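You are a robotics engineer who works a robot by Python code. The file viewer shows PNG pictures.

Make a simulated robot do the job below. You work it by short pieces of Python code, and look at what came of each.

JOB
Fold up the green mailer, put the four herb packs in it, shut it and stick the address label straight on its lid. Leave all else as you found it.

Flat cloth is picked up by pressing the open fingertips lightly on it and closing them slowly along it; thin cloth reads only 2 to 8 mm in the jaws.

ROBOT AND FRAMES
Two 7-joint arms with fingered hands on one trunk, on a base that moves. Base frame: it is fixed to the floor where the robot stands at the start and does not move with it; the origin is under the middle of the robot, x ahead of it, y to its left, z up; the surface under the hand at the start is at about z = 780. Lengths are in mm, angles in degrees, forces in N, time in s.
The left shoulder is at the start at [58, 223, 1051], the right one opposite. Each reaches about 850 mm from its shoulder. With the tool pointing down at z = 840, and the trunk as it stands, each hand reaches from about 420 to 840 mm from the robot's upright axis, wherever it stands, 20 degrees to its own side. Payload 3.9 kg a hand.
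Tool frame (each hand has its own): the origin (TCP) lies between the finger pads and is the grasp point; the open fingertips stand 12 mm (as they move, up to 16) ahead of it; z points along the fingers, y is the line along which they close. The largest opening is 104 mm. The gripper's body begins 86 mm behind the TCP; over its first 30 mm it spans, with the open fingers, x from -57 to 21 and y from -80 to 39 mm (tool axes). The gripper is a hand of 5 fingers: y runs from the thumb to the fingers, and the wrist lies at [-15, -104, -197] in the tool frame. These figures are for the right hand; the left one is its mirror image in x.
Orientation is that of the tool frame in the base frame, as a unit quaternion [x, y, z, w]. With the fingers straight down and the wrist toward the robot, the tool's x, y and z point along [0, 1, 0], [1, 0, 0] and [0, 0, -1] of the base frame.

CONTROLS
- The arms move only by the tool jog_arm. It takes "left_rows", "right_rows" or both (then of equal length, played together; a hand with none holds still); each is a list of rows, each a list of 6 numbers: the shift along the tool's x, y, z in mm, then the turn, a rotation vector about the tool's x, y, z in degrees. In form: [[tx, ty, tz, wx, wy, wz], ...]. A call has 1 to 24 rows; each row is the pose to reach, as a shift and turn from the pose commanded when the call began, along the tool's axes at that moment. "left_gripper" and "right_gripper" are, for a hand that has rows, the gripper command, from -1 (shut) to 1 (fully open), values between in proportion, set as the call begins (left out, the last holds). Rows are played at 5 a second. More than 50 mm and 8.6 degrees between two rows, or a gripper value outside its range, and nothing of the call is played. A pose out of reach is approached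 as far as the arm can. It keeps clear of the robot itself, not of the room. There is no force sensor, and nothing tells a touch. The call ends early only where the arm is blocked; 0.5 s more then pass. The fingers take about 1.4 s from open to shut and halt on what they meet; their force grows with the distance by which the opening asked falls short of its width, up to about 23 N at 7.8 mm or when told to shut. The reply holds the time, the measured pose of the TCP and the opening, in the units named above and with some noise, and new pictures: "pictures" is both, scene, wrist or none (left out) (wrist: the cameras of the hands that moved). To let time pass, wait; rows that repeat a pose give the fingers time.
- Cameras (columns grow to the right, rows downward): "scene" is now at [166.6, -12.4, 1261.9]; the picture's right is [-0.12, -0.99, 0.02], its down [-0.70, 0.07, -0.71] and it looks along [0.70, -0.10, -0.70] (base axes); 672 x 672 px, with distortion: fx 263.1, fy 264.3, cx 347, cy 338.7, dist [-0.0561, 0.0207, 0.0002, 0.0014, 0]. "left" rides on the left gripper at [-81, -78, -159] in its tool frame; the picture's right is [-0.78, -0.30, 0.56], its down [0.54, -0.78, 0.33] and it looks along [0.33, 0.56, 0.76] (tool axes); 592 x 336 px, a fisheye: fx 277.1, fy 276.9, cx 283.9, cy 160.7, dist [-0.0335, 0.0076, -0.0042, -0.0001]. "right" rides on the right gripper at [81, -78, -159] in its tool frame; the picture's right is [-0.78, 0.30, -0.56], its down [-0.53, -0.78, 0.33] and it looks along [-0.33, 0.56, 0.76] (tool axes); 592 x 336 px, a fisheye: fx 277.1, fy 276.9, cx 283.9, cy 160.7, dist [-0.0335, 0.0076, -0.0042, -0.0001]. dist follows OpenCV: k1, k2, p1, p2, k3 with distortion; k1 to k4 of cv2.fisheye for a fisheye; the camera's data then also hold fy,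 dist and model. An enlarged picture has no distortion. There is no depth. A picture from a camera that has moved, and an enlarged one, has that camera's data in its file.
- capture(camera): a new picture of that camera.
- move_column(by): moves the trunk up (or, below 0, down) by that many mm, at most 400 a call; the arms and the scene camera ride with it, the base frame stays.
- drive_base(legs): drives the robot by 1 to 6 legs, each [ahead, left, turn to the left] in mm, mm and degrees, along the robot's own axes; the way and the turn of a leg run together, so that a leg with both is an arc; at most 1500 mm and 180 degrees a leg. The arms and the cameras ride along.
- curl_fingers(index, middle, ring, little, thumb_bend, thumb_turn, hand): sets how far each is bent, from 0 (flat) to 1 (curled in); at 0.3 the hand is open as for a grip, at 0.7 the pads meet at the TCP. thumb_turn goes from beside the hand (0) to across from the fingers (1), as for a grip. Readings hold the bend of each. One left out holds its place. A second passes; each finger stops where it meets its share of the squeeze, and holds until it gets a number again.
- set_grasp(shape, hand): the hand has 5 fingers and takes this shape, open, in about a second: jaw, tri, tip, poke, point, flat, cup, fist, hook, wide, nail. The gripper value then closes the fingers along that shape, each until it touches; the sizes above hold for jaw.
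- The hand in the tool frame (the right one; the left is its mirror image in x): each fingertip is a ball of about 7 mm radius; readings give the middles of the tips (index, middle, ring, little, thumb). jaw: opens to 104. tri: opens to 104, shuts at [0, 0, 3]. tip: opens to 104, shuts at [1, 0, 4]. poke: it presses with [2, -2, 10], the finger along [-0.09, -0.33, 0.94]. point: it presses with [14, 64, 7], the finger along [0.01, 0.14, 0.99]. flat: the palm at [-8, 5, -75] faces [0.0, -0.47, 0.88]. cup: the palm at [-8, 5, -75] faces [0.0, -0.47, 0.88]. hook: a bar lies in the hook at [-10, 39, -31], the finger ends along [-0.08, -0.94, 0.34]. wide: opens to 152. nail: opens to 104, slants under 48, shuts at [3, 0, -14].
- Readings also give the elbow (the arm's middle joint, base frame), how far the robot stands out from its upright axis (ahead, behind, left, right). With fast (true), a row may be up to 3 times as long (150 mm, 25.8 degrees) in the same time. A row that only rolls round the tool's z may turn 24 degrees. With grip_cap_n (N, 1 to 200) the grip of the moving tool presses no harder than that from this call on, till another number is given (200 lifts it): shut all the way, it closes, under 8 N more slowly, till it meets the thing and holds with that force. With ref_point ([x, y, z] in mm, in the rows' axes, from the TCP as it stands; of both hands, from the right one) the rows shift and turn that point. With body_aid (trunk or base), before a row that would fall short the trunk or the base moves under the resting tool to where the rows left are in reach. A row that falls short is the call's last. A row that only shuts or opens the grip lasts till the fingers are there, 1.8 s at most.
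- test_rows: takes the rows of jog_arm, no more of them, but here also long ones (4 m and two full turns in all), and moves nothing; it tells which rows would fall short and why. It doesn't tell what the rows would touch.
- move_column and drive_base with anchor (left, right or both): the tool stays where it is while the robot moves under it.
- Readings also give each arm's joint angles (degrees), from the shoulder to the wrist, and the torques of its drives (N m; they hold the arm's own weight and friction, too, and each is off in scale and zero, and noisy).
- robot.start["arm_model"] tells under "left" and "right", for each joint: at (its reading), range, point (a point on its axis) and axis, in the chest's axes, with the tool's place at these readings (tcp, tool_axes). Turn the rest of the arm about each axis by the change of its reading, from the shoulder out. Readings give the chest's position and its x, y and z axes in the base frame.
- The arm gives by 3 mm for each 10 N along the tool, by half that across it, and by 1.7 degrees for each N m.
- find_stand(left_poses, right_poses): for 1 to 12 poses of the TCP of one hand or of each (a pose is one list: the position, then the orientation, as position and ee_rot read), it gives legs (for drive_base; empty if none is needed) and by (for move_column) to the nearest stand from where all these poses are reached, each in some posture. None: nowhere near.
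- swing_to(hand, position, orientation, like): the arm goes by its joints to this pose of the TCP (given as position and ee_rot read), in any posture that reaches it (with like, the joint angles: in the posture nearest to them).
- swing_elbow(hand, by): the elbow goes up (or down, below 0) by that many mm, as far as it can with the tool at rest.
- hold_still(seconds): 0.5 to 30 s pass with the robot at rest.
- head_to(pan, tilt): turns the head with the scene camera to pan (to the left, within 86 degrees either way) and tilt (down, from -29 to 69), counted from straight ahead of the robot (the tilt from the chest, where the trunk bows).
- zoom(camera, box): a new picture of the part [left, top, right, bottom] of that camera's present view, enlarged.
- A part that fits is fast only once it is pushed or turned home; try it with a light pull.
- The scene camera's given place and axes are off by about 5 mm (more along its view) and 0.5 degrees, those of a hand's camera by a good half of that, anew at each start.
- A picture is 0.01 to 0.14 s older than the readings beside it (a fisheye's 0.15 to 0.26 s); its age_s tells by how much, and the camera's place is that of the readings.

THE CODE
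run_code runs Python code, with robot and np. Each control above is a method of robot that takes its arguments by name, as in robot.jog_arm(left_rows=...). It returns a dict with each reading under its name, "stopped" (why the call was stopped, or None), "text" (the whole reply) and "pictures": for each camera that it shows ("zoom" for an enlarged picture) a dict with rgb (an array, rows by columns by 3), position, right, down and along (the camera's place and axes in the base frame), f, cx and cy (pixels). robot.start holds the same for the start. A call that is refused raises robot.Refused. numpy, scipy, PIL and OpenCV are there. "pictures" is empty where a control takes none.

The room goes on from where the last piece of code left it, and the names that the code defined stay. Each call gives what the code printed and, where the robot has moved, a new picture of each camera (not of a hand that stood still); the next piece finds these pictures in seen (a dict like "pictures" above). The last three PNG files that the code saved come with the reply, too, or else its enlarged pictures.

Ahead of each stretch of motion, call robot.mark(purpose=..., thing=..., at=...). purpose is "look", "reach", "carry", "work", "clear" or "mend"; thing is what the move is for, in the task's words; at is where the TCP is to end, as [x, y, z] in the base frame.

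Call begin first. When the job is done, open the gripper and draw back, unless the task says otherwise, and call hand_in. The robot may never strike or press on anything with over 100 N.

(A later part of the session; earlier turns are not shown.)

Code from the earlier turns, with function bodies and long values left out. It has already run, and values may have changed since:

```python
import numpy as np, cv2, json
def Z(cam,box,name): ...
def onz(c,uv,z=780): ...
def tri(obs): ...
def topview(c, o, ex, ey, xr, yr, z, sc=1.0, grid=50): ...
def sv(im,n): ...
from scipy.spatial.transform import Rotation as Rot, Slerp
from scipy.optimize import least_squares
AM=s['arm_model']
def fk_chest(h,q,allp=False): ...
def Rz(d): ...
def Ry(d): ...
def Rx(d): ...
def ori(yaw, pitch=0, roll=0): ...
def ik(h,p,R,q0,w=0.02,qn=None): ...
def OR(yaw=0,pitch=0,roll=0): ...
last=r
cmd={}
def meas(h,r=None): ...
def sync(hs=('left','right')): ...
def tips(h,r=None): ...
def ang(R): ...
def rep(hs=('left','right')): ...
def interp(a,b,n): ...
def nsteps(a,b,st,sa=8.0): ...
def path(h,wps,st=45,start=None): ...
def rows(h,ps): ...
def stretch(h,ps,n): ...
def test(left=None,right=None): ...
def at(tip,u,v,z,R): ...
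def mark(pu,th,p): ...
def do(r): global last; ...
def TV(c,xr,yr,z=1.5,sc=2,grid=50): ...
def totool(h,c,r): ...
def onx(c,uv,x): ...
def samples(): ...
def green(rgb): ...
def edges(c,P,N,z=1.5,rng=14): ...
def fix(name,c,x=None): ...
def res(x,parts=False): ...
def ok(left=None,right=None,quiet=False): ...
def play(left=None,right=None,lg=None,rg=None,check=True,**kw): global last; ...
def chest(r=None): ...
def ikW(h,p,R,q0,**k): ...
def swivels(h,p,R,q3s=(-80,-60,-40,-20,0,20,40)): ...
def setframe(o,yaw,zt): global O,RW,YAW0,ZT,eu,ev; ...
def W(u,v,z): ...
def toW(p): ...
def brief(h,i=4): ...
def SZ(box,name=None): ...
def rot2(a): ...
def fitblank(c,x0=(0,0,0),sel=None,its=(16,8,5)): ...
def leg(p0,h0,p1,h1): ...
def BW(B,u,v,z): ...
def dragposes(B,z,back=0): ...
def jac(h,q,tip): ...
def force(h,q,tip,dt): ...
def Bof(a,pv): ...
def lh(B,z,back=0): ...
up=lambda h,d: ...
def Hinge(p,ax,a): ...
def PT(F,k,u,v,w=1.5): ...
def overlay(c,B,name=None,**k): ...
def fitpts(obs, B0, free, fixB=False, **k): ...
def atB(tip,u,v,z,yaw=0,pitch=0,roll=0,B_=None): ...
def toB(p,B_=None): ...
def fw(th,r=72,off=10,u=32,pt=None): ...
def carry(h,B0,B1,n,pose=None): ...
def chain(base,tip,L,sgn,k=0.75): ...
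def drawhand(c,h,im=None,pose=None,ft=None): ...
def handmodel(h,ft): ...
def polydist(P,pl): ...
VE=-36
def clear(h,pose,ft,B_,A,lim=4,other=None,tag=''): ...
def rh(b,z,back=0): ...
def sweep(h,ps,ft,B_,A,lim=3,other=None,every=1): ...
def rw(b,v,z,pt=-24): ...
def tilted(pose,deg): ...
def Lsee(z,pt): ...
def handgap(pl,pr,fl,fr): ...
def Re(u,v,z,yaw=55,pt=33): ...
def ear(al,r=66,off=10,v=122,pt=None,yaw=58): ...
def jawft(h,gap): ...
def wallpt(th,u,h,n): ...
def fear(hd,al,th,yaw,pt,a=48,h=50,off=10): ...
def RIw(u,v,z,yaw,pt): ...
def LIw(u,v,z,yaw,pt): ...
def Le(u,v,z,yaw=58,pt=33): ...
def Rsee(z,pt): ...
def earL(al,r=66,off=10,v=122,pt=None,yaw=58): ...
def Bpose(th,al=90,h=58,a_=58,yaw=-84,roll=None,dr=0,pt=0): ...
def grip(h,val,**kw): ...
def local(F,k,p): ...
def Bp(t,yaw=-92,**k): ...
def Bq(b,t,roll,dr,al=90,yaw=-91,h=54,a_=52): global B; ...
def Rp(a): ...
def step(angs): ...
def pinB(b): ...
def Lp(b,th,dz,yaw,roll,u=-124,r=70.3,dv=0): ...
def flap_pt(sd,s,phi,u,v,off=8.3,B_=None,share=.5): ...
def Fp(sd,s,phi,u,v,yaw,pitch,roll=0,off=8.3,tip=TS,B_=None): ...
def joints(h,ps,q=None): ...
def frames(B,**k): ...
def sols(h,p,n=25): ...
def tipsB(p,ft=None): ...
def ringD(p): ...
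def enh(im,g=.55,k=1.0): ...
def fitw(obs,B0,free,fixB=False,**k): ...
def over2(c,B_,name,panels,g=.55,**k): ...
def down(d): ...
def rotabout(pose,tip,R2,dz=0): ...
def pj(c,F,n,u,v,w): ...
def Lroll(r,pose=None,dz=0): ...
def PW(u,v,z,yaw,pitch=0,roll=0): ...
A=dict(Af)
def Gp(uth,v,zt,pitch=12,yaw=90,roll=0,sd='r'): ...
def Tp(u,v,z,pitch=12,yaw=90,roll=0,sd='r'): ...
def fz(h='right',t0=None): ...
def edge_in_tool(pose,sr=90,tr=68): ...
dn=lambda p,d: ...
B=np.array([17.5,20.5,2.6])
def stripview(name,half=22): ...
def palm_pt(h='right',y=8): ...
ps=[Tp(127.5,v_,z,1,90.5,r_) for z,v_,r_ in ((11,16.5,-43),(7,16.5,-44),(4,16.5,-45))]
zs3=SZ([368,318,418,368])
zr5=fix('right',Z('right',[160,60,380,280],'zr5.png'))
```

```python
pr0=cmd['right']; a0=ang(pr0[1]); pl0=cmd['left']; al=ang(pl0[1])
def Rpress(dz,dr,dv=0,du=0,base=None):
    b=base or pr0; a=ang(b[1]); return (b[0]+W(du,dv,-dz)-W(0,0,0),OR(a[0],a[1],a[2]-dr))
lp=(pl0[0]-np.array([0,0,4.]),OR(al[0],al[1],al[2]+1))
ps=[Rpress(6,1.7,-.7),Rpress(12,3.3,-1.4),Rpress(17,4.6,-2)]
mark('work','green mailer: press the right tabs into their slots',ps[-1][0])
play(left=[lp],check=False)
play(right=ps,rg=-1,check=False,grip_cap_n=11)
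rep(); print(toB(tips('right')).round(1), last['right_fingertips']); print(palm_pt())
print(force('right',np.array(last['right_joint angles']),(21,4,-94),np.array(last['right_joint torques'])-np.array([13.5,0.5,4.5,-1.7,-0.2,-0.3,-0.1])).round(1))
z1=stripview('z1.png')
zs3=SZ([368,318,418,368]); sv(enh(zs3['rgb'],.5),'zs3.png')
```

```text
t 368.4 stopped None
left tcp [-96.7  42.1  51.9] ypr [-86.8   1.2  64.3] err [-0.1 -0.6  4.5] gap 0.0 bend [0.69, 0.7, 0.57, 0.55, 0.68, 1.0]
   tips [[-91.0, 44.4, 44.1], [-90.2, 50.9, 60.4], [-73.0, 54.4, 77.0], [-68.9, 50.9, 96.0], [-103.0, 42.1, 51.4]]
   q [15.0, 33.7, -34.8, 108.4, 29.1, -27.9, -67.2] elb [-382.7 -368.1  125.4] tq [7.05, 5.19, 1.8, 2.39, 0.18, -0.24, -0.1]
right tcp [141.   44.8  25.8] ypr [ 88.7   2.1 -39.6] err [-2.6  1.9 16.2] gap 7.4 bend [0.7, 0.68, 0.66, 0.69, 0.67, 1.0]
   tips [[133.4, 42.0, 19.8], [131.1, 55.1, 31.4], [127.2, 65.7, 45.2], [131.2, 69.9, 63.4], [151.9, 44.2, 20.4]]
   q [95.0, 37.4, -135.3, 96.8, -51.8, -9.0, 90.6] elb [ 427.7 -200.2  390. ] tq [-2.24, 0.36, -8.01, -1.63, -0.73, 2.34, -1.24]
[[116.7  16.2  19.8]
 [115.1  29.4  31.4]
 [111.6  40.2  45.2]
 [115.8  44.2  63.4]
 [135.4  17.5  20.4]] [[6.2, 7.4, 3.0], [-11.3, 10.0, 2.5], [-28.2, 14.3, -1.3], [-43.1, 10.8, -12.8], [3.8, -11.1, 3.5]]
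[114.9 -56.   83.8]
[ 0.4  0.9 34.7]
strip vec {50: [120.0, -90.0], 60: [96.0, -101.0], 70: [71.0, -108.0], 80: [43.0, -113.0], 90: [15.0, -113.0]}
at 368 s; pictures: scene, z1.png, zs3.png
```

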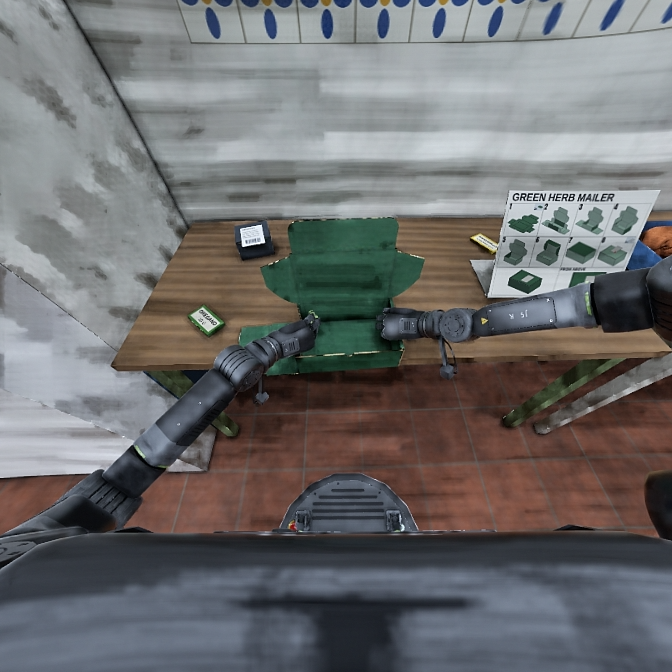

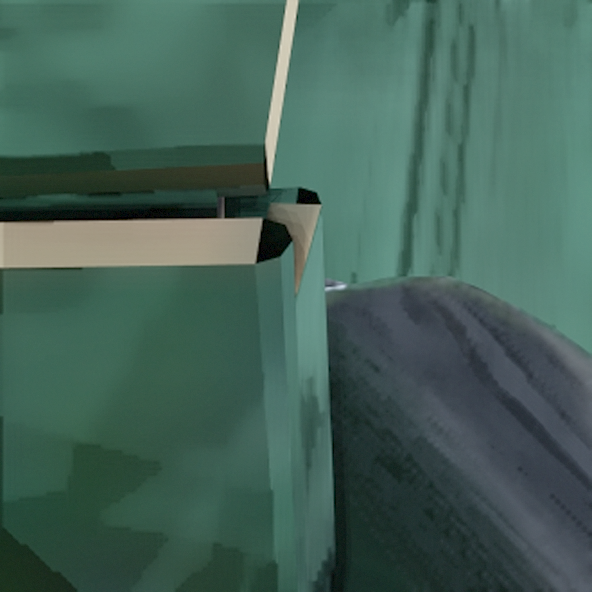

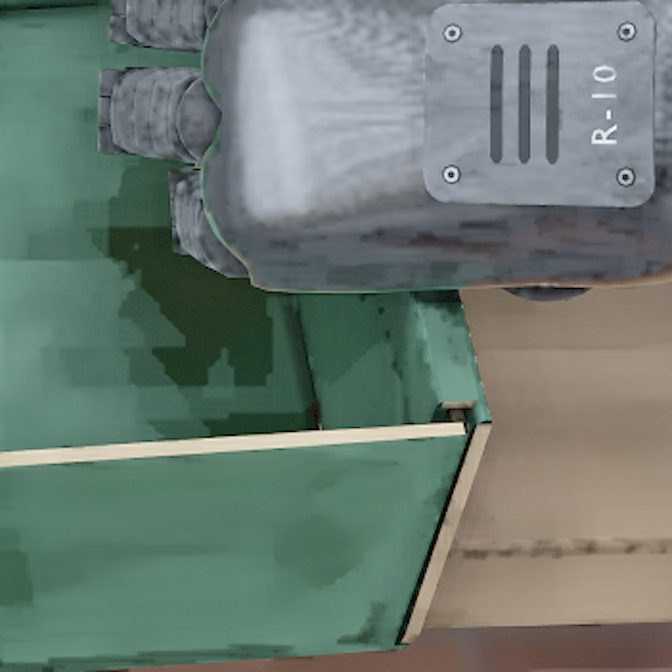

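```python
play(right=[Rpress(19.5,6,-2),Rpress(19.5,6,-2)],check=False); print(palm_pt(), toW(meas('right')[0])-toW(cmd['right'][0]), ang(meas('right')[1]))
z1=stripview('z1.png')
ps=[Rpress(16,5,-2),Rpress(12,4,-1.5),Rpress(8,2.5,-1),Rpress(3,1,0),Rpress(-2,0,0),Rpress(-5,0,0)]
mark('work','green mailer: try whether the right tabs hold',ps[-1][0])
play(right=ps,rg=-0.45,check=False,grip_cap_n=200)
rep(); print(toB(tips('right')).round(1)); print(palm_pt())
z2=stripview('z2.png')
zs3=SZ([368,318,418,368]); sv(enh(zs3['rgb'],.5),'zs3.png')
```

```text
[114.3 -56.7  82.3] [-2.8  2.2 18.5] [ 88.7   2.  -40.6]
strip vec {50: [120.0, -89.0], 60: [96.0, -100.0], 70: [70.0, -108.0], 80: [43.0, -113.0], 90: [14.0, -114.0]}
t 371.1 stopped None
left tcp [-96.6  42.1  51.4] ypr [-87.3   0.9  63.9] err [ 0.  -0.5  4. ] gap 0.0 bend [0.69, 0.7, 0.57, 0.55, 0.68, 1.0]
   tips [[-90.9, 44.4, 43.5], [-90.1, 51.0, 59.8], [-72.8, 54.5, 76.4], [-68.6, 51.3, 95.3], [-103.0, 42.7, 49.8]]
   q [15.1, 33.9, -34.6, 109.4, 29.4, -29.0, -66.8] elb [-385.1 -367.2  123.6] tq [7.35, 5.11, 2.57, 2.52, -0.01, 0.03, -0.19]
right tcp [144.   43.5  31.2] ypr [ 89.9   2.7 -38.8] err [ 0.5 -1.4 -0.4] gap 28.0 bend [0.59, 0.6, 0.59, 0.59, 0.6, 1.0]
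   tips [[123.0, 40.6, 25.3], [123.2, 53.8, 36.7], [122.2, 65.1, 49.2], [120.5, 67.6, 69.2], [165.4, 46.1, 27.6]]
   q [94.7, 40.0, -131.9, 97.8, -48.4, -4.8, 85.2] elb [ 438.1 -206.6  389.1] tq [13.78, -0.21, 6.41, -0.75, -0.06, -0.61, 0.08]
[[106.3  15.3  25.3]
 [107.1  28.5  36.7]
 [106.6  39.8  49.2]
 [105.1  42.4  69.2]
 [148.9  18.9  27.6]]
[120.2 -56.9  90.3]
strip vec {50: [115.0, -84.0], 60: [94.0, -93.0], 70: [71.0, -99.0], 80: [45.0, -103.0], 90: [19.0, -103.0]}
at 371 s; pictures: scene, right, z1.png, z2.png, zs3.png
```

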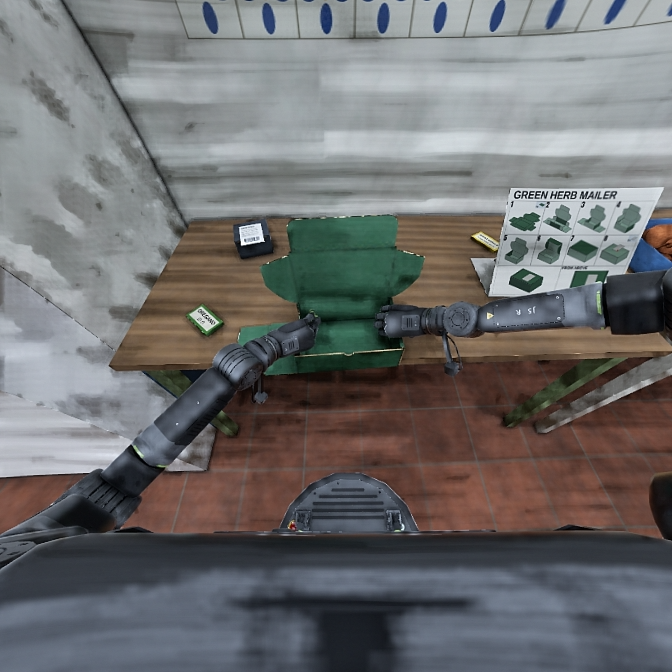

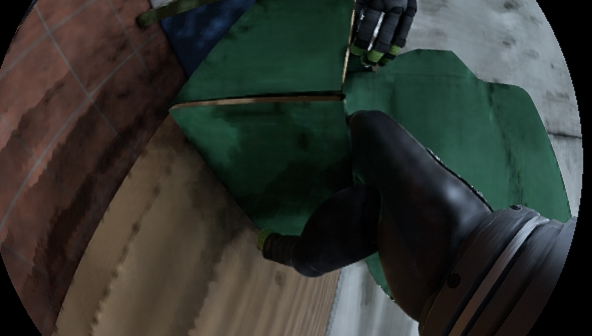

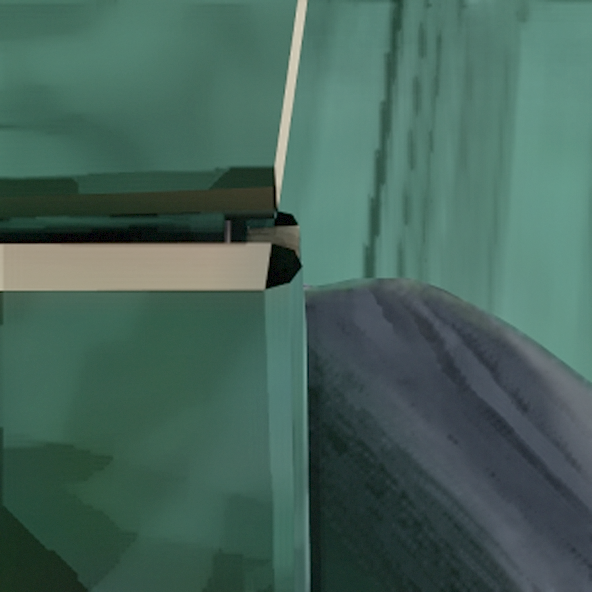

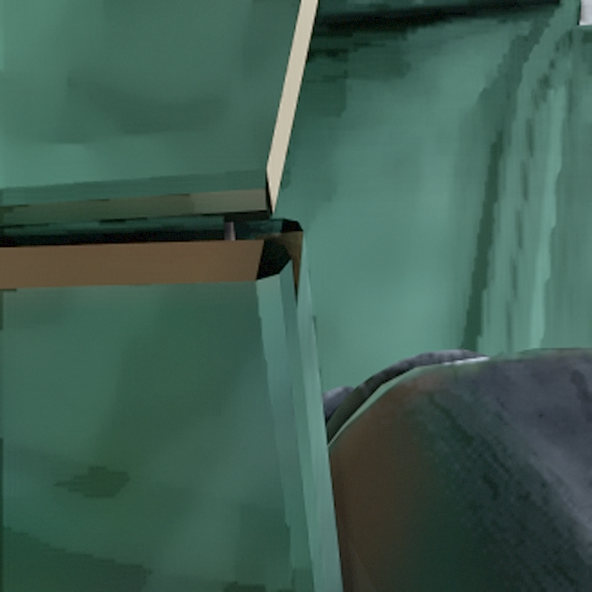

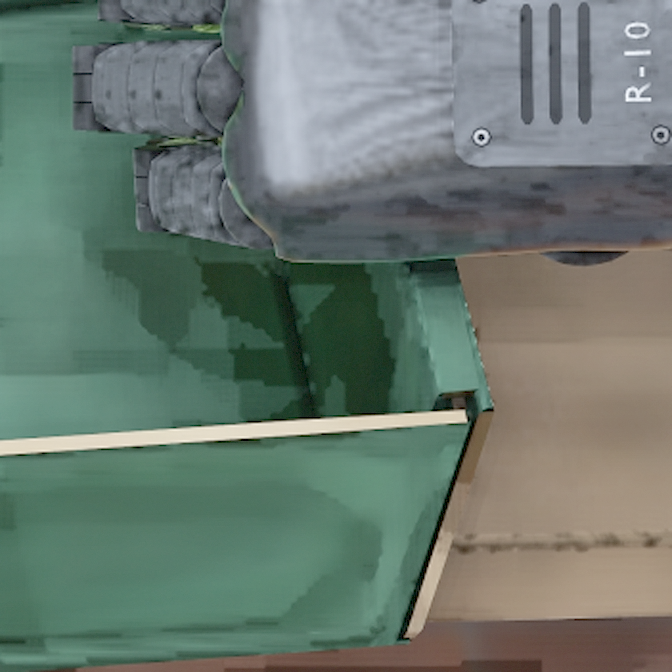

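```python
zs2=SZ([280,300,360,380]); sv(enh(zs2['rgb'],.6),'zs2.png')
A.update(sr=90,tr=92,ir=88,f=88,b=90,fl=92,bl=94)
ftShut=np.array([[6,7,4],[-11,7,4],[-27,8,0],[-42,10,-12],[0,-8,3.]])
r1=path('right',[Tp(127,16,70,3,90,-33)+(20,),Tp(124,12,108,6,88,-22)+(25,)])
r2=path('right',[Tp(70,8,112,10,82,-12),Tp(24,5,80,12,80,-8)+(35,),Tp(22,5,24,12,80,-8)+(25,),Tp(22,5,13,12,80,-8)],start=r1[-1])
oth=('left',meas('left'),last['left_fingertips'])
sweep('right',r1,np.array(last['right_fingertips']),B,A,lim=2,other=oth); print('--'); sweep('right',r2,ftShut,B,A,lim=8,other=oth)
print(tipsB(r2[-1],ftShut)); print(ok(right=r1+r2),len(r1),len(r2))
```

```text
--
7 [39. 26. 13.] thumbT-base:-3 indexT-base:-0 thumbT-table:0 thumbD-base:1 middleT-base:2 indexT-table:3 thumbD-table:4 indexD-base:4 middleT-table:5
[[13.0, 1.0, 10.0], [16.0, 17.0, 12.0], [19.0, 32.0, 18.0], [22.0, 45.0, 33.0], [29.0, 4.0, 8.0]]
True 4 8
at 371 s; pictures: scene, zs2.png
```

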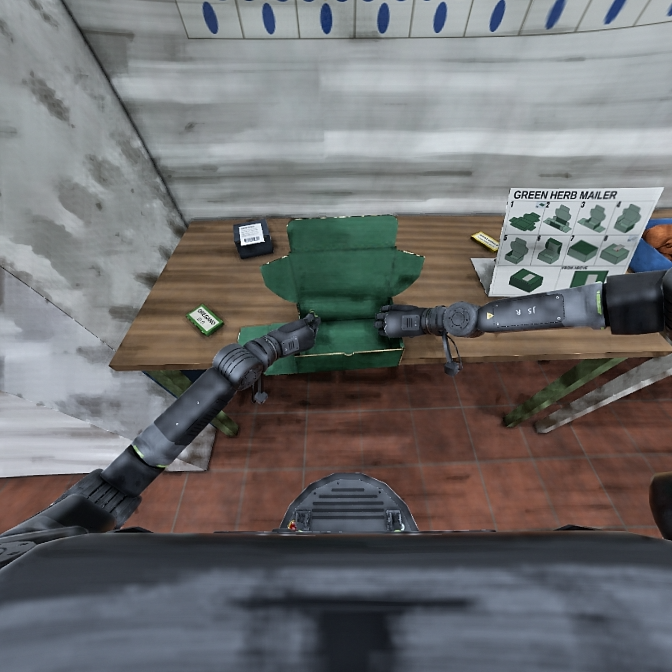

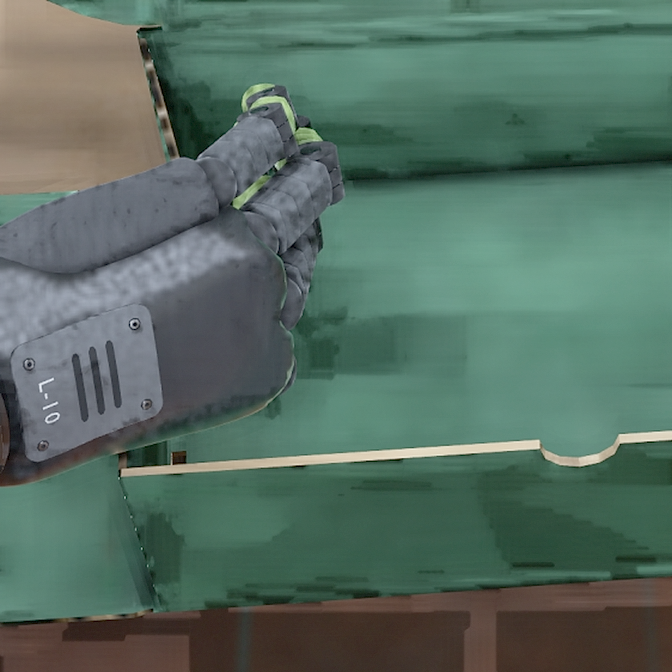

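```python
r2=path('right',[Tp(70,8,112,8,82,-12),Tp(22,5,80,7,80,-6)+(35,),Tp(20,5,24,7,80,-5)+(25,),Tp(20,5,13,7,80,-5),Tp(20,4,3,7,80,-5)],start=r1[-1])
mark('clear','green mailer: right side wall',r1[-1][0]); play(right=r1,check=False)
mark('work','green mailer: hold the floor down for the left side',r2[-1][0]); play(right=r2,rg=-1,check=False)
rep(); print(toB(tips('right')).round(1))
zs3=SZ([350,290,420,360]); sv(enh(zs3['rgb'],.5),'zs3.png')
zs=SZ([215,300,315,400]); sv(enh(zs['rgb'],.6),'zs.png')
```

```text
t 374.9 stopped None
left tcp [-97.   41.9  51.4] ypr [-87.2   0.7  64. ] err [-0.5 -0.7  4. ] gap 0.0 bend [0.69, 0.7, 0.57, 0.55, 0.68, 1.0]
   tips [[-91.4, 44.2, 43.5], [-90.6, 50.8, 59.8], [-73.3, 54.4, 76.4], [-69.1, 51.1, 95.3], [-103.4, 42.5, 49.9]]
   q [15.3, 33.8, -34.7, 108.8, 29.5, -28.8, -66.9] elb [-384.  -364.7  123.3] tq [6.29, 6.18, 1.75, 3.24, 0.11, -0.09, -0.13]
right tcp [35.8 23.7 15.1] ypr [83.   8.4 -6.9] err [-1.5 -1.7 12.1] gap 0.2 bend [0.7, 0.71, 0.71, 0.71, 0.72, 1.0]
   tips [[31.9, 20.4, 11.5], [34.1, 35.6, 13.0], [35.6, 51.2, 19.7], [37.1, 64.3, 32.6], [37.6, 26.5, 14.5]]
   q [89.1, 23.8, -122.6, 79.7, -34.5, 20.1, 104.2] elb [ 357. -157.  365.] tq [6.49, 0.67, -2.21, -2.13, -0.82, 0.37, -0.29]
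[[14.4 -0.8 11.5]
 [17.2 14.3 13. ]
 [19.5 29.9 19.7]
 [21.6 42.8 32.6]
 [20.4  5.1 14.5]]
at 375 s; pictures: scene, right, zs3.png, zs.png
```

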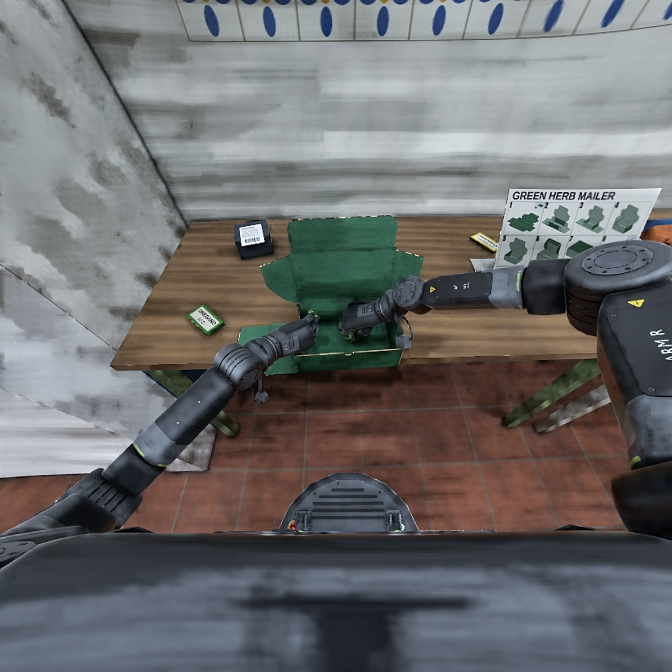

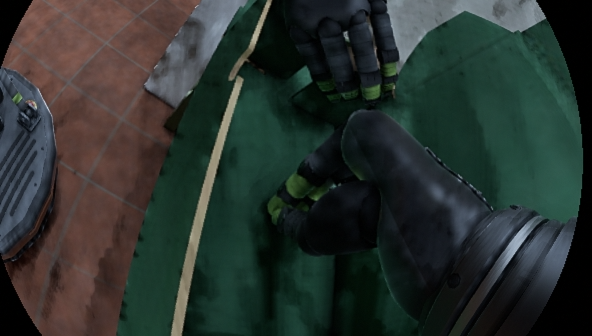

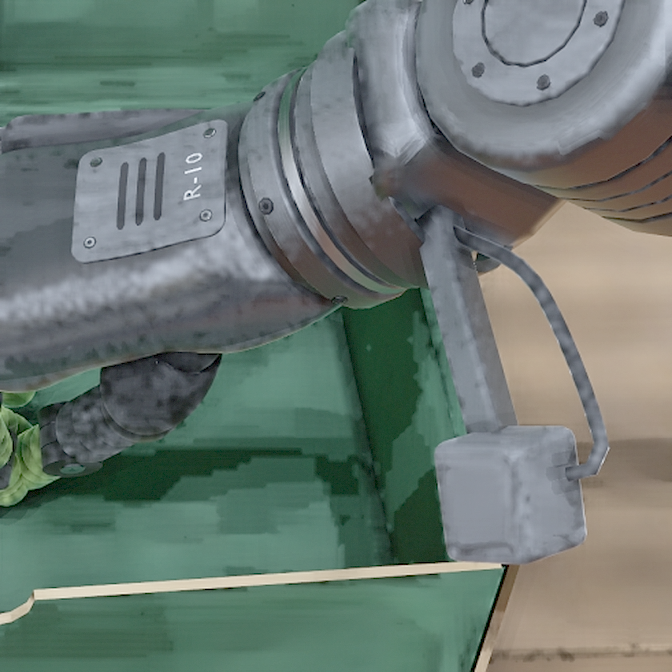

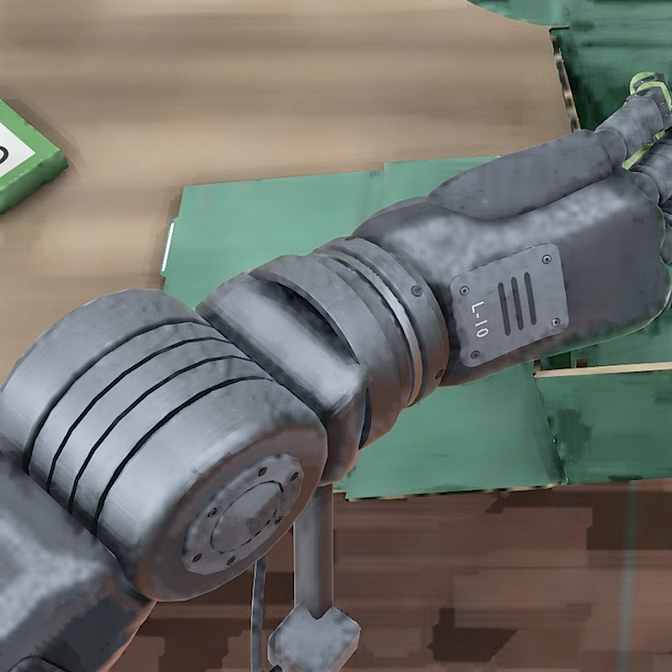

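```python
obs=[(zs2,'f',-126,-162.5,0,(121,477)),(zs2,'base',-129,-81.5,0,(156,611)),(zs,'il',-298.5,57,3,(172,223)),(zs,'il',-298.5,29,3,(163,273)),(zs,'sl',-210,83,3,(385,162)),(zs,'sl',-210,-83,3,(348,494)),(zs3,'f',126,-162.5,0,(502,567))]
Bf,Af=fitw(obs,B,['f'],**dict(A)); B=np.array(Bf)
TSL=np.array([0,-9,3.]); ftCL=np.array([[-5.9,58.6,2.8],[11.1,58.8,4.2],[27.6,59.5,-.3],[42.5,57,-19],TSL])
def FL(s,ph,u,v,yaw,pitch,off=8.3,roll=0): return Fp('l',s,ph,u,v,yaw,pitch,roll,off,TSL)
KS=[(0,0,275,-64,50,64,15),(8,7,275,-63,50,65,8.3),(20,18,275,-56,50,68,8.3),(35,31,275,-46,50,72,8.3),(50,40,275,-36,50,77,8.3),(68,40,273,-25,50,84,8.3),(86,38,268,-16,50,92,8.3),
    (87,25,245,-12,50,95,8.3),(87,11,226,-10,50,95,8.3),(87,3,207,-9,50,93,8.3),(87,0,197,-9,50,90,8.3)]
q=np.array(last['left_joint angles'])
for k in KS:
    p=FL(*k); print(k[:4],tipsB(p,ftCL)[0],tipsB(p,ftCL)[4],end=' '); q=joints('left',[p],q); clear('left',p,ftCL,B,dict(A,sl=k[0],tl=k[1]/2,il=k[1]/2),lim=12,other=('right',meas('right'),last['right_fingertips']),tag='      ')
```

```text
B [19.3 19.9  2.7] {'f': 88.4} res mm [0.6 0.5 0.9 0.7 0.5 1.3 1.5]
(0, 0, 275, -64) [-249.0, -50.0, 46.0] [-275.0, -64.0, -15.0] [-251.  -56.   -6.] [4.0, 53.0, -40.0, 76.0, 15.0, 58.0, 30.0] 0.0 57.2
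       thumbT-il:7 thumbD-il:10 thumbP-il:12
(8, 7, 275, -63) [-249.0, -49.0, 81.0] [-275.0, -63.0, 20.0] [-251.  -55.   29.] [4.0, 58.0, -42.0, 83.0, 21.0, 55.0, 27.0] 0.0 59.6
       thumbT-il:-0 thumbD-il:5 thumbP-il:11
(20, 18, 275, -56) [-240.0, -44.0, 123.0] [-263.0, -56.0, 61.0] [-240.  -48.   70.] [5.0, 61.0, -41.0, 89.0, 26.0, 53.0, 25.0] 0.0 54.7
       thumbT-il:0 thumbD-il:6
(35, 31, 275, -46) [-213.0, -37.0, 167.0] [-232.0, -46.0, 102.0] [-211.  -37.  112.] [7.0, 61.0, -40.0, 96.0, 30.0, 49.0, 22.0] 0.0 48.3
       thumbT-il:-0 thumbD-il:7
(50, 40, 275, -36) [-178.0, -31.0, 194.0] [-193.0, -36.0, 128.0] [-173.  -26.  138.] [8.0, 55.0, -38.0, 98.0, 28.0, 46.0, 21.0] 0.0 46.0
       thumbT-il:-0 thumbD-il:5 thumbP-il:12
(68, 40, 273, -25) [-143.0, -25.0, 207.0] [-152.0, -25.0, 140.0] [-132.  -14.  149.] [11.0, 45.0, -37.0, 95.0, 24.0, 47.0, 20.0] 0.0 49.0
       thumbT-il:0 thumbD-il:2 thumbP-il:5
(86, 38, 268, -16) [-111.0, -22.0, 204.0] [-112.0, -16.0, 137.0] [-95.  -4. 146.] [12.0, 33.0, -36.0, 87.0, 17.0, 54.0, 21.0] 0.0 56.0
       thumbD-il:-3 thumbP-il:-3 thumbT-il:-0
(87, 25, 245, -12) [-132.0, -20.0, 186.0] [-131.0, -12.0, 119.0] [-113.   -1.  128.] [12.0, 30.0, -33.0, 79.0, 12.0, 62.0, 25.0] 0.0 52.8
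       thumbT-il:-0 thumbD-il:0 thumbP-il:0 thumbD-tl:3 thumbP-tl:3 thumbD-sl:9 thumbP-sl:9
(87, 11, 226, -10) [-142.0, -18.0, 167.0] [-141.0, -10.0, 100.0] [-124.    1.  108.] [12.0, 29.0, -32.0, 74.0, 10.0, 66.0, 27.0] 0.0 48.6
       thumbT-il:-0 thumbD-il:2 thumbD-tl:2 thumbT-tl:4 thumbD-sl:5 thumbP-sl:6 thumbP-tl:6 thumbP-il:9 thumbT-sl:10
(87, 3, 207, -9) [-142.0, -16.0, 146.0] [-143.0, -9.0, 79.0] [-126.    2.   88.] [13.0, 28.0, -33.0, 70.0, 10.0, 68.0, 27.0] 0.0 47.4
       thumbT-sl:-0 indexT-il:0 thumbT-tl:1 thumbD-sl:4 indexD-il:5 thumbT-il:5 thumbD-tl:7 thumbP-sl:10 middleT-il:10
(87, 0, 197, -9) [-139.0, -14.0, 136.0] [-142.0, -9.0, 69.0] [-125.    2.   78.] [13.0, 30.0, -34.0, 71.0, 10.0, 65.0, 27.0] 0.0 49.9
       indexT-il:-6 indexD-il:-1 thumbT-sl:0 middleT-il:4 thumbD-sl:4 indexM-il:4 thumbT-tl:7 middleD-il:9 thumbT-fl:9
at 375 s; pictures: none, as the robot has not moved
```

```python
pl0=cmd['left']; a=ang(pl0[1]); t0=toW(meas('left')[0])
k0=FL(*KS[0])
wps=[(W(t0[0]-5,t0[1]-3,t0[2]+8),OR(a[0],a[1],a[2]-2),8),(W(t0[0]-8,t0[1]-14,t0[2]+62),OR(a[0]+2,4,55),25),
     (W(-205,-35,125),OR(-72,28,30)),(W(-292,-92,62),OR(-54,54,6)),FL(0,0,300,-92,50,62,18)+(35,),FL(0,0,284,-72,50,64,16)+(20,),k0]
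ps=path('left',wps)
sweep('left',ps,ftCL,B,A,lim=7,other=('right',meas('right'),last['right_fingertips'])); print(len(ps),ok(left=ps))
q=joints('left',ps[::3])
```

```text
0 [-99.  41.  53.] thumbT-bl:-6 palm-fl:-4 thenar-fl:-2 thumbD-bl:1 palm-f:4
1 [-102.   39.   59.] thumbT-bl:-3 palm-fl:2 thumbD-bl:4 thenar-fl:5
2 [-103.   35.   77.] thumbT-bl:-1 thumbD-bl:6
19 [-251.  -56.   -6.] thumbT-il:7
20 True
[-99.  41.  53.] [24.0, 42.0, -47.0, 109.0, 19.0, -25.0, -46.0] 0.0 34.9
[-104.   32.   95.] [29.0, 46.0, -46.0, 116.0, 31.0, -34.0, -46.0] 0.0 28.2
[-155.   -4.  119.] [32.0, 63.0, -47.0, 118.0, 70.0, -24.0, -57.0] 0.0 25.8
[-222.  -46.  112.] [-2.0, 58.0, -6.0, 111.0, 117.0, -40.0, -93.0] 0.1 33.1
[-275.  -81.   75.] [-8.0, 25.0, 25.0, 98.0, 111.0, -73.0, -92.0] 0.0 41.6
[-281.  -87.   15.] [-7.0, 16.0, 28.0, 84.0, 117.0, -78.0, -100.0] 0.0 37.0
[-260.  -65.   -7.] [-3.0, 12.0, 27.0, 76.0, 117.0, -78.0, -105.0] 0.0 35.1
at 375 s; pictures: scene
```

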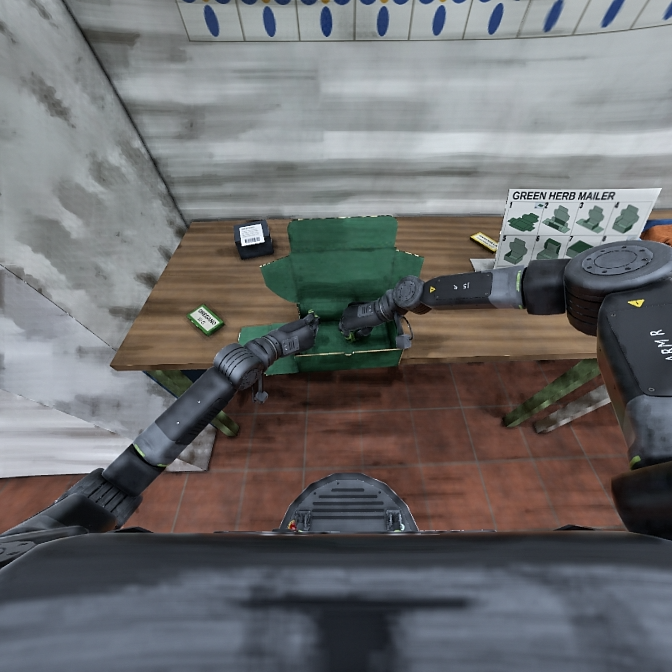

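```python
def sim(h,ps,q=None,sub=4,show=3,wj=None):
    q=np.array(last[h+'_joint angles'] if q is None else q,float); Cp,CR=chest(); prev=cmd[h]; wj=np.ones(7) if wj is None else np.array(wj,float)
    rg=np.array(AM[h]['range'])
    for i,p in enumerate(ps):
        for pp in interp(prev,p,sub):
            pt_,Rt_=CR.T@(pp[0]-Cp),CR.T@pp[1]; q0=q.copy()
            def f(x):
                a,b=fk_chest(h,x); return np.r_[a-pt_,Rot.from_matrix(b@Rt_.T).as_rotvec()*200,(x-q0)*0.02*wj]
            q=least_squares(f,np.clip(q,rg[:,0]+.01,rg[:,1]-.01),bounds=(rg[:,0],rg[:,1]),max_nfev=15).x
        prev=p
        if i%show==0 or i==len(ps)-1: print(i,toW(p[0]).round(),ang(p[1]).round(),q.round().tolist(),'elb',toW(fk_chest(h,q,True)[2][3]@CR.T+Cp).round())
    return q
def TL(u,v,z,yaw,pitch,roll=0): return atB(TSL,-u,v,z,-yaw,pitch,-roll)
raise_=path('left',[FL(*k)+(22,) for k in KS[1:]],start=k0)
RO=[(141,-9,69,52,78),(140.5,-8,68,57,64),(140.5,-6,68,64,50),(140.5,-4,67,72,36),(140.5,-2,66,80,22),(141,2,62,86,12,-4),(141,8,48,90,8,-18),(141,12,38,90,5,-30)]
roll_=path('left',[TL(*r_)+(10,) for r_ in RO],start=raise_[-1])
q=sim('left',ps+raise_+roll_,show=3)
allp=ps+raise_+roll_; idx=np.linspace(0,len(allp)-1,24).round().astype(int); print(robot.test_rows(left_rows=rows('left',[allp[i] for i in idx]))['text'][:400])
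```

```text
0 [-99.  41.  53.] [-87.   2.  63.] [16.0, 35.0, -35.0, 109.0, 31.0, -29.0, -67.0] elb [-390. -366.  126.]
3 [-104.   32.   95.] [-85.   3.  57.] [20.0, 38.0, -33.0, 116.0, 37.0, -40.0, -62.0] elb [-404. -350.  142.]
6 [-155.   -4.  119.] [-76.  18.  43.] [17.0, 52.0, -26.0, 118.0, 71.0, -37.0, -66.0] elb [-468. -374.  195.]
9 [-222.  -46.  112.] [-67.  34.  26.] [-3.0, 56.0, -4.0, 111.0, 115.0, -43.0, -91.0] elb [-486. -440.  203.]
12 [-275.  -81.   75.] [-57.  50.  11.] [-15.0, 44.0, 11.0, 98.0, 133.0, -56.0, -104.0] elb [-445. -497.  159.]
15 [-281.  -87.   15.] [-49.  59.   2.] [-13.0, 32.0, 10.0, 84.0, 140.0, -64.0, -112.0] elb [-394. -502.  119.]
18 [-260.  -65.   -7.] [-47.  64.   0.] [-7.0, 26.0, 8.0, 76.0, 141.0, -66.0, -116.0] elb [-365. -477.   98.]
21 [-251.  -55.   29.] [-47.  65.   0.] [-8.0, 27.0, 8.0, 83.0, 141.0, -61.0, -112.0] elb [-370. -481.  101.]
24 [-230.  -44.   84.] [-47.  69.   0.] [-8.0, 27.0, 8.0, 92.0, 141.0, -56.0, -108.0] elb [-367. -481.  100.]
27 [-198.  -33.  120.] [-47.  74.   0.] [-6.0, 24.0, 7.0, 97.0, 141.0, -52.0, -107.0] elb [-353. -473.   92.]
30 [-153.  -20.  143.] [-47.  80.   0.] [-2.0, 17.0, 4.0, 97.0, 141.0, -51.0, -110.0] elb [-314. -455.   77.]
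33 [-95.  -4. 146.] [-47.  92.   0.] [3.0, 5.0, 1.0, 87.0, 144.0, -60.0, -122.0] elb [-245. -425.   64.]
36 [-119.   -0.  118.] [-47.  95.   0.] [6.0, 5.0, 4.0, 76.0, 147.0, -69.0, -125.0] elb [-247. -410.   66.]
39 [-125.    2.   78.] [-47.  90.  -0.] [6.0, 7.0, 4.0, 71.0, 146.0, -71.0, -126.0] elb [-256. -408.   67.]
42 [-121.    5.   78.] [-52.  71.   0.] [4.0, 19.0, -4.0, 86.0, 135.0, -52.0, -110.0] elb [-318. -420.   80.]
45 [-118.    9.   77.] [-61.  50.  -0.] [14.0, 36.0, -19.0, 92.0, 121.0, -43.0, -84.0] elb [-401. -374.  131.]
48 [-116.   11.   75.] [-69.  36.   0.] [27.0, 42.0, -31.0, 91.0, 111.0, -48.0, -69.0] elb [-423. -326.  170.]
51 [-114.   13.   72.] [-77.  22.   0.] [40.0, 42.0, -41.0, 88.0, 102.0, -58.0, -60.0] elb [-419. -280.  199.]
54 [-113.   18.   59.] [-85.  10.  11.] [45.0, 41.0, -48.0, 92.0, 89.0, -60.0, -60.0] elb [-416. -264.  211.]
57 [-113.   24.   41.] [-87.   5.  30.] [38.0, 44.0, -49.0, 102.0, 70.0, -46.0, -61.0] elb [-429. -291.  200.]
every row is in reach
left fingertips at the last pose, as now bent (base frame): [[236.0, -108.0, 811.0], [249.0, -113.0, 821.0], [254.0, -134.0, 834.0], [259.0, -140.0, 852.0], [243.0, -98.0, 816.0]]
at 375 s; pictures: scene
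```

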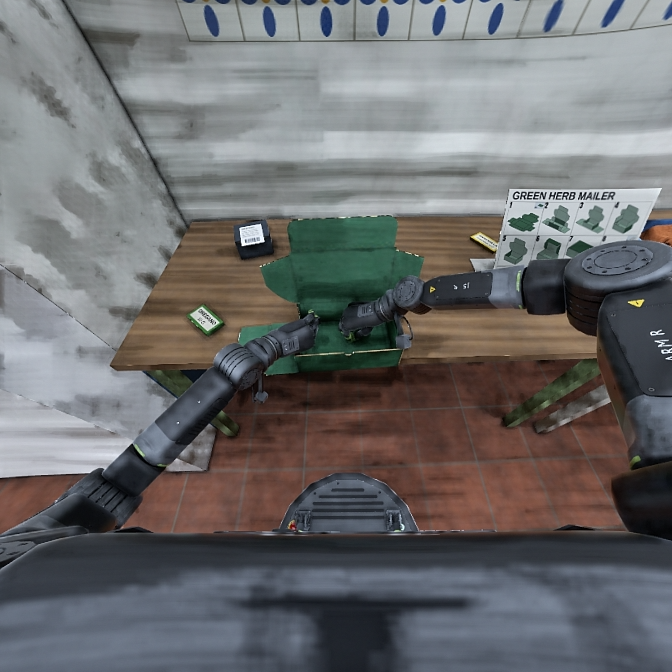

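```python
mark('reach','green mailer: left side flap',k0[0])
do(robot.curl_fingers(hand='left',index=.3,middle=.3,ring=.3,little=.3,thumb_bend=.69,thumb_turn=1))
print(toB(tips('left')).round(1))
play(left=ps,check=False); rep(); print(toB(tips('left')).round(1), last['left_fingertips'])
zs=SZ([215,290,335,410]); sv(enh(zs['rgb'],.6),'zs.png')
```

```text
[[ -74.9   31.4   42.5]
 [ -70.1   39.    57.3]
 [ -53.9   39.6   76.6]
 [ -65.    30.7   95.4]
 [-115.7   28.    50.6]]
t 381.6 stopped None
left tcp [-251.8  -53.9   -8.9] ypr [-47.3  64.1   0.3] err [-0.4  2.3 -3.3] gap 52.4 bend [0.31, 0.3, 0.3, 0.32, 0.7, 1.0]
   tips [[-226.2, -40.5, 41.5], [-237.0, -25.6, 43.0], [-251.3, -15.8, 45.2], [-274.8, -16.6, 49.7], [-253.0, -54.1, -18.0]]
   q [-6.1, 25.9, 6.7, 75.2, 140.4, -64.9, -117.0] elb [-363.4 -464.   100.2] tq [7.35, 8.71, 3.38, 5.33, 0.68, -0.35, -0.03]
right tcp [33.4 25.6 14.5] ypr [82.7  8.3 -6.9] err [-3.9  0.2 11.5] gap 0.2 bend [0.72, 0.71, 0.71, 0.71, 0.75, 1.0]
   tips [[34.6, 18.7, 11.3], [29.7, 36.6, 12.6], [33.3, 53.0, 19.1], [34.9, 66.1, 32.0], [29.6, 26.7, 16.2]]
   q [89.0, 23.5, -122.5, 79.3, -34.4, 20.1, 104.3] elb [ 355.7 -160.1  361.5] tq [7.13, 1.9, -3.73, -2.13, -1.1, 0.63, -0.3]
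[[-248.   -48.7   41.5]
 [-258.2  -33.3   43. ]
 [-272.   -22.9   45.2]
 [-295.5  -22.6   49.7]
 [-275.5  -61.1  -18. ]] [[-7.3, 57.6, 3.1], [11.0, 59.8, 4.4], [27.9, 60.0, 0.0], [43.2, 56.2, -18.0], [0.6, -8.6, 3.1]]
at 382 s; pictures: scene, left, zs.png
```

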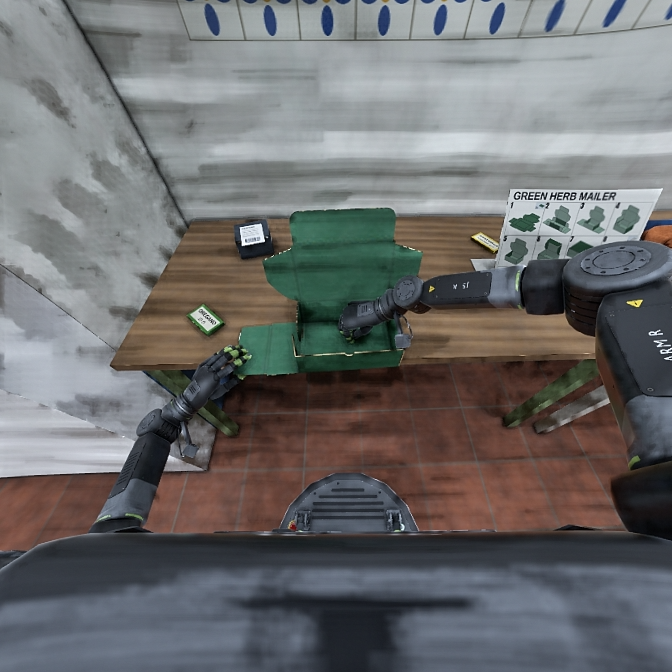

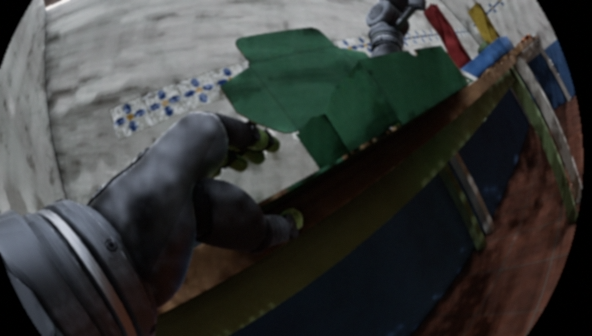

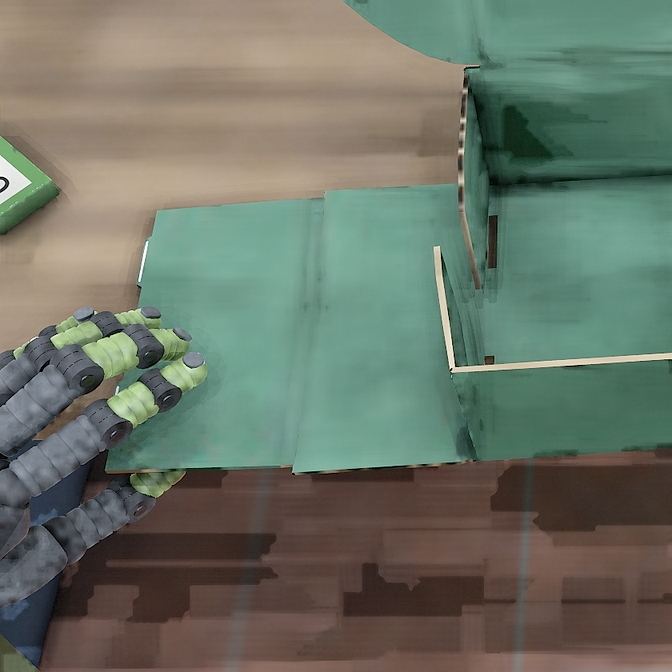

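```python
zb=SZ([250,195,350,295])
obs=[(zs,'il',-295.5,-76,3,(106,469)),(zs,'il',-295.5,76,3,(157,211)),(zs,'sl',-210,83,3,(325,191)),(zs,'sl',-210,-83,3,(293,471)),(zs,'f',-126,-162.5,0,(452,372)),(zs,'b',-126,162,3,(465,69)),(zs,'fl',-178,-157,3,(440,247))]
Bf,Af=fitw(obs,B,['f','b','fl'],**dict(A))
if np.abs(Bf-B).max()<3: B=np.array(Bf); A.update(f=Af['f'],b=Af['b'])
raise_=path('left',[FL(*k)+(20,) for k in KS[1:]]); print(len(raise_))
mark('work','green mailer: raise the left side wall',raise_[-1][0])
n1=len(path('left',[FL(*k)+(20,) for k in KS[1:7]]))
play(left=raise_[:n1],check=True); rep(); print(toB(tips('left')).round(1))
zs=SZ([235,260,365,390]); sv(enh(zs['rgb'],.6),'zs.png')
```

```text
B [19.  20.   2.7] {'f': 88.6, 'b': 84.4, 'fl': 80.7} res mm [ 0.8  0.5  0.8  0.4  0.7  0.8 12.1]
23
t 385.2 stopped None
left tcp [-97.1  -5.5 142.9] ypr [-47.2  92.2   0.3] err [-2.2 -2.  -2.8] gap 45.0 bend [0.31, 0.3, 0.3, 0.32, 0.83, 1.0]
   tips [[-91.3, -10.5, 200.5], [-102.8, 3.7, 202.9], [-117.5, 13.1, 203.0], [-141.1, 12.3, 198.6], [-100.6, -6.7, 141.7]]
   q [2.8, 4.8, 2.1, 87.1, 143.3, -60.3, -121.8] elb [-243.3 -424.4   63.4] tq [10.6, 0.97, 0.44, 6.55, 0.34, -0.33, 0.03]
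right tcp [33.5 25.6 14.5] ypr [82.9  8.3 -6.7] err [-3.8  0.2 11.5] gap 0.2 bend [0.72, 0.71, 0.71, 0.71, 0.75, 1.0]
   tips [[34.7, 18.7, 11.4], [29.8, 36.6, 12.6], [33.3, 53.1, 18.9], [34.9, 66.2, 31.8], [29.7, 26.7, 16.2]]
   q [89.0, 23.5, -122.5, 79.4, -34.4, 20.1, 104.3] elb [ 355.7 -160.1  361.5] tq [6.19, 2.44, -3.66, -2.5, -1.16, 0.62, -0.41]
[[-111.6  -25.3  200.5]
 [-122.5  -10.6  202.9]
 [-136.8   -0.5  203. ]
 [-160.3   -0.3  198.6]
 [-120.7  -21.1  141.7]]
at 385 s; pictures: scene, left, zs.png
```

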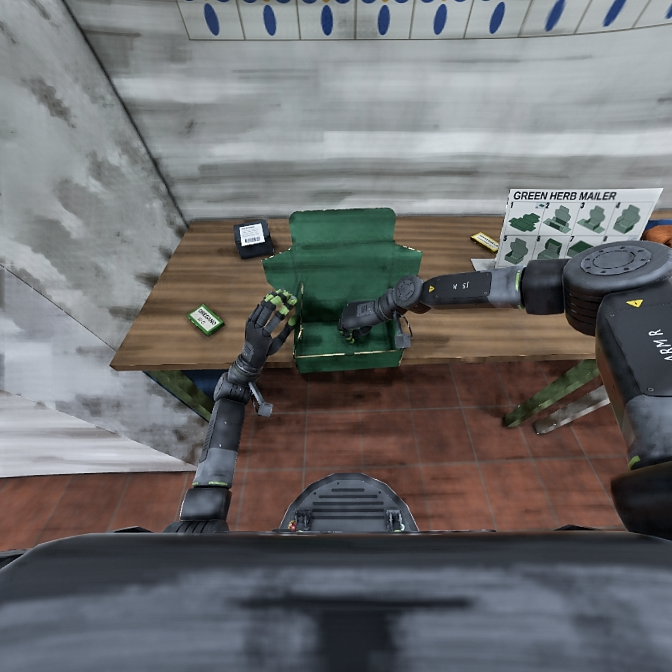

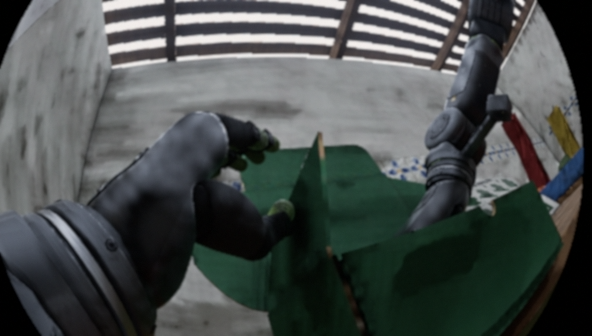

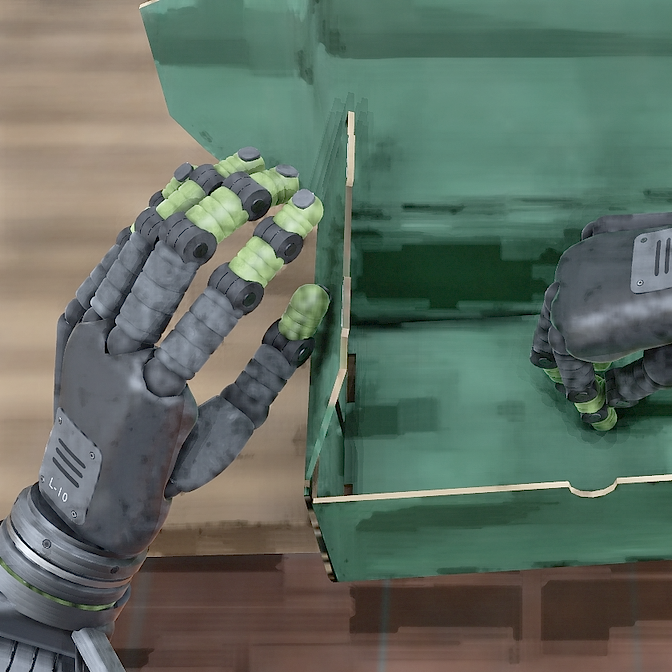

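```python
print(last['left_fingertips'])
ftNow=np.array(last['left_fingertips']); T2=ftNow[4].copy()
def FL2(s,ph,u,v,yaw,pitch,off=8.3,roll=0): return Fp('l',s,ph,u,v,yaw,pitch,roll,off,T2)
KS2=[(86,20,255,-17,50,97),(86,14,238,-15,50,102),(86,8,222,-13,50,102),(86,3,208,-12,50,98),(86,0,200,-11,50,91)]
for k in KS2:
    p=FL2(*k); F=frames(B,**dict(A,sl=k[0],tl=k[1]/2,il=k[1]/2)); print(k[:4],tipsB(p,ftNow)[0],tipsB(p,ftNow)[4],'flap tip',toB(PT(F,'il',-295.5,0,0))[0].round(),end=' '); clear('left',p,ftNow,B,dict(A,sl=k[0],tl=k[1]/2,il=k[1]/2),lim=12,tag='      ')
ps=path('left',[FL2(*k)+(14,) for k in KS2]); q=sim('left',ps,show=2); print(ok(left=ps))
for p in ps[::2]: clear('left',p,ftNow,B,dict(A,sl=86),lim=45) if 0 else print([ (n_,round(float(d_))) for n_,d_ in [(lambda S,N:(lambda P:(lambda d:(str(N[d.argmin()]),d.min()))(np.hypot(np.maximum(P[:,2],0),np.maximum(VE-P[:,1],0))-S[:,3]))(toW(p[0]+S[:,:3]@p[1].T)))(*handmodel('left',ftNow))]])
```

```text
[[-7.3, 57.6, 3.1], [11.0, 59.8, 4.4], [27.9, 60.0, 0.0], [43.2, 56.2, -18.0], [1.4, -1.1, -3.4]]
(86, 20, 255, -17) [-128.0, -24.0, 188.0] [-133.0, -17.0, 128.0] flap tip [-114.   -0.  165.]        thumbD-il:-4 thumbP-il:-4 thumbT-il:0 thumbP-tl:5 thumbD-tl:6 thumbP-sl:11
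(86, 14, 238, -15) [-139.0, -25.0, 170.0] [-140.0, -15.0, 112.0] flap tip [-122.   -0.  167.]        thumbD-tl:-3 thumbP-tl:-3 thumbD-il:-3 thumbP-il:-3 thumbD-sl:-1 thumbP-sl:-1 thumbT-il:0 flange-table:8 indexT-il:10
(86, 8, 222, -13) [-143.0, -23.0, 154.0] [-144.0, -13.0, 95.0] flap tip [-131.    0.  168.]        thumbT-il:0 thumbD-tl:0 thumbD-sl:0 thumbD-il:1 thumbP-sl:1 thumbT-tl:1 indexT-il:4 thumbP-tl:4 flange-table:5
(86, 3, 208, -12) [-140.0, -20.0, 139.0] [-144.0, -12.0, 80.0] flap tip [-138.   -0.  168.]        indexT-il:-4 thumbT-sl:0 thumbT-tl:0 indexD-il:0 thumbD-sl:2 thumbP-sl:3 thumbT-il:4 thumbD-tl:6 indexM-il:6
(86, 0, 200, -11) [-134.0, -14.0, 130.0] [-144.0, -11.0, 72.0] flap tip [-142.   -0.  167.]        indexD-il:-8 indexT-il:-4 indexM-il:-2 middleT-il:-2 thumbT-sl:-0 thumbD-sl:2 middleD-il:3 thumbT-tl:5 thumbP-sl:5
0 [-102.   -3.  138.] [-47.  94.   0.] [4.0, 4.0, 3.0, 83.0, 145.0, -64.0, -123.0] elb [-241. -419.   64.]
2 [-113.   -1.  122.] [-47. 100.   0.] [7.0, 3.0, 5.0, 73.0, 148.0, -74.0, -127.0] elb [-234. -402.   66.]
4 [-119.    0.  105.] [-47. 102.   0.] [10.0, 3.0, 6.0, 65.0, 150.0, -80.0, -130.0] elb [-232. -387.   69.]
6 [-121.    2.   89.] [-47. 100.   0.] [10.0, 3.0, 5.0, 63.0, 149.0, -81.0, -131.0] elb [-236. -385.   69.]
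8 [-121.    4.   73.] [-47.  91.   0.] [7.0, 6.0, 4.0, 69.0, 145.0, -73.0, -128.0] elb [-251. -402.   67.]
True
[('wrist', 33)]
[('flange', 15)]
[('flange', 6)]
[('flange', 6)]
[('flange', 13)]
at 385 s; pictures: scene
```

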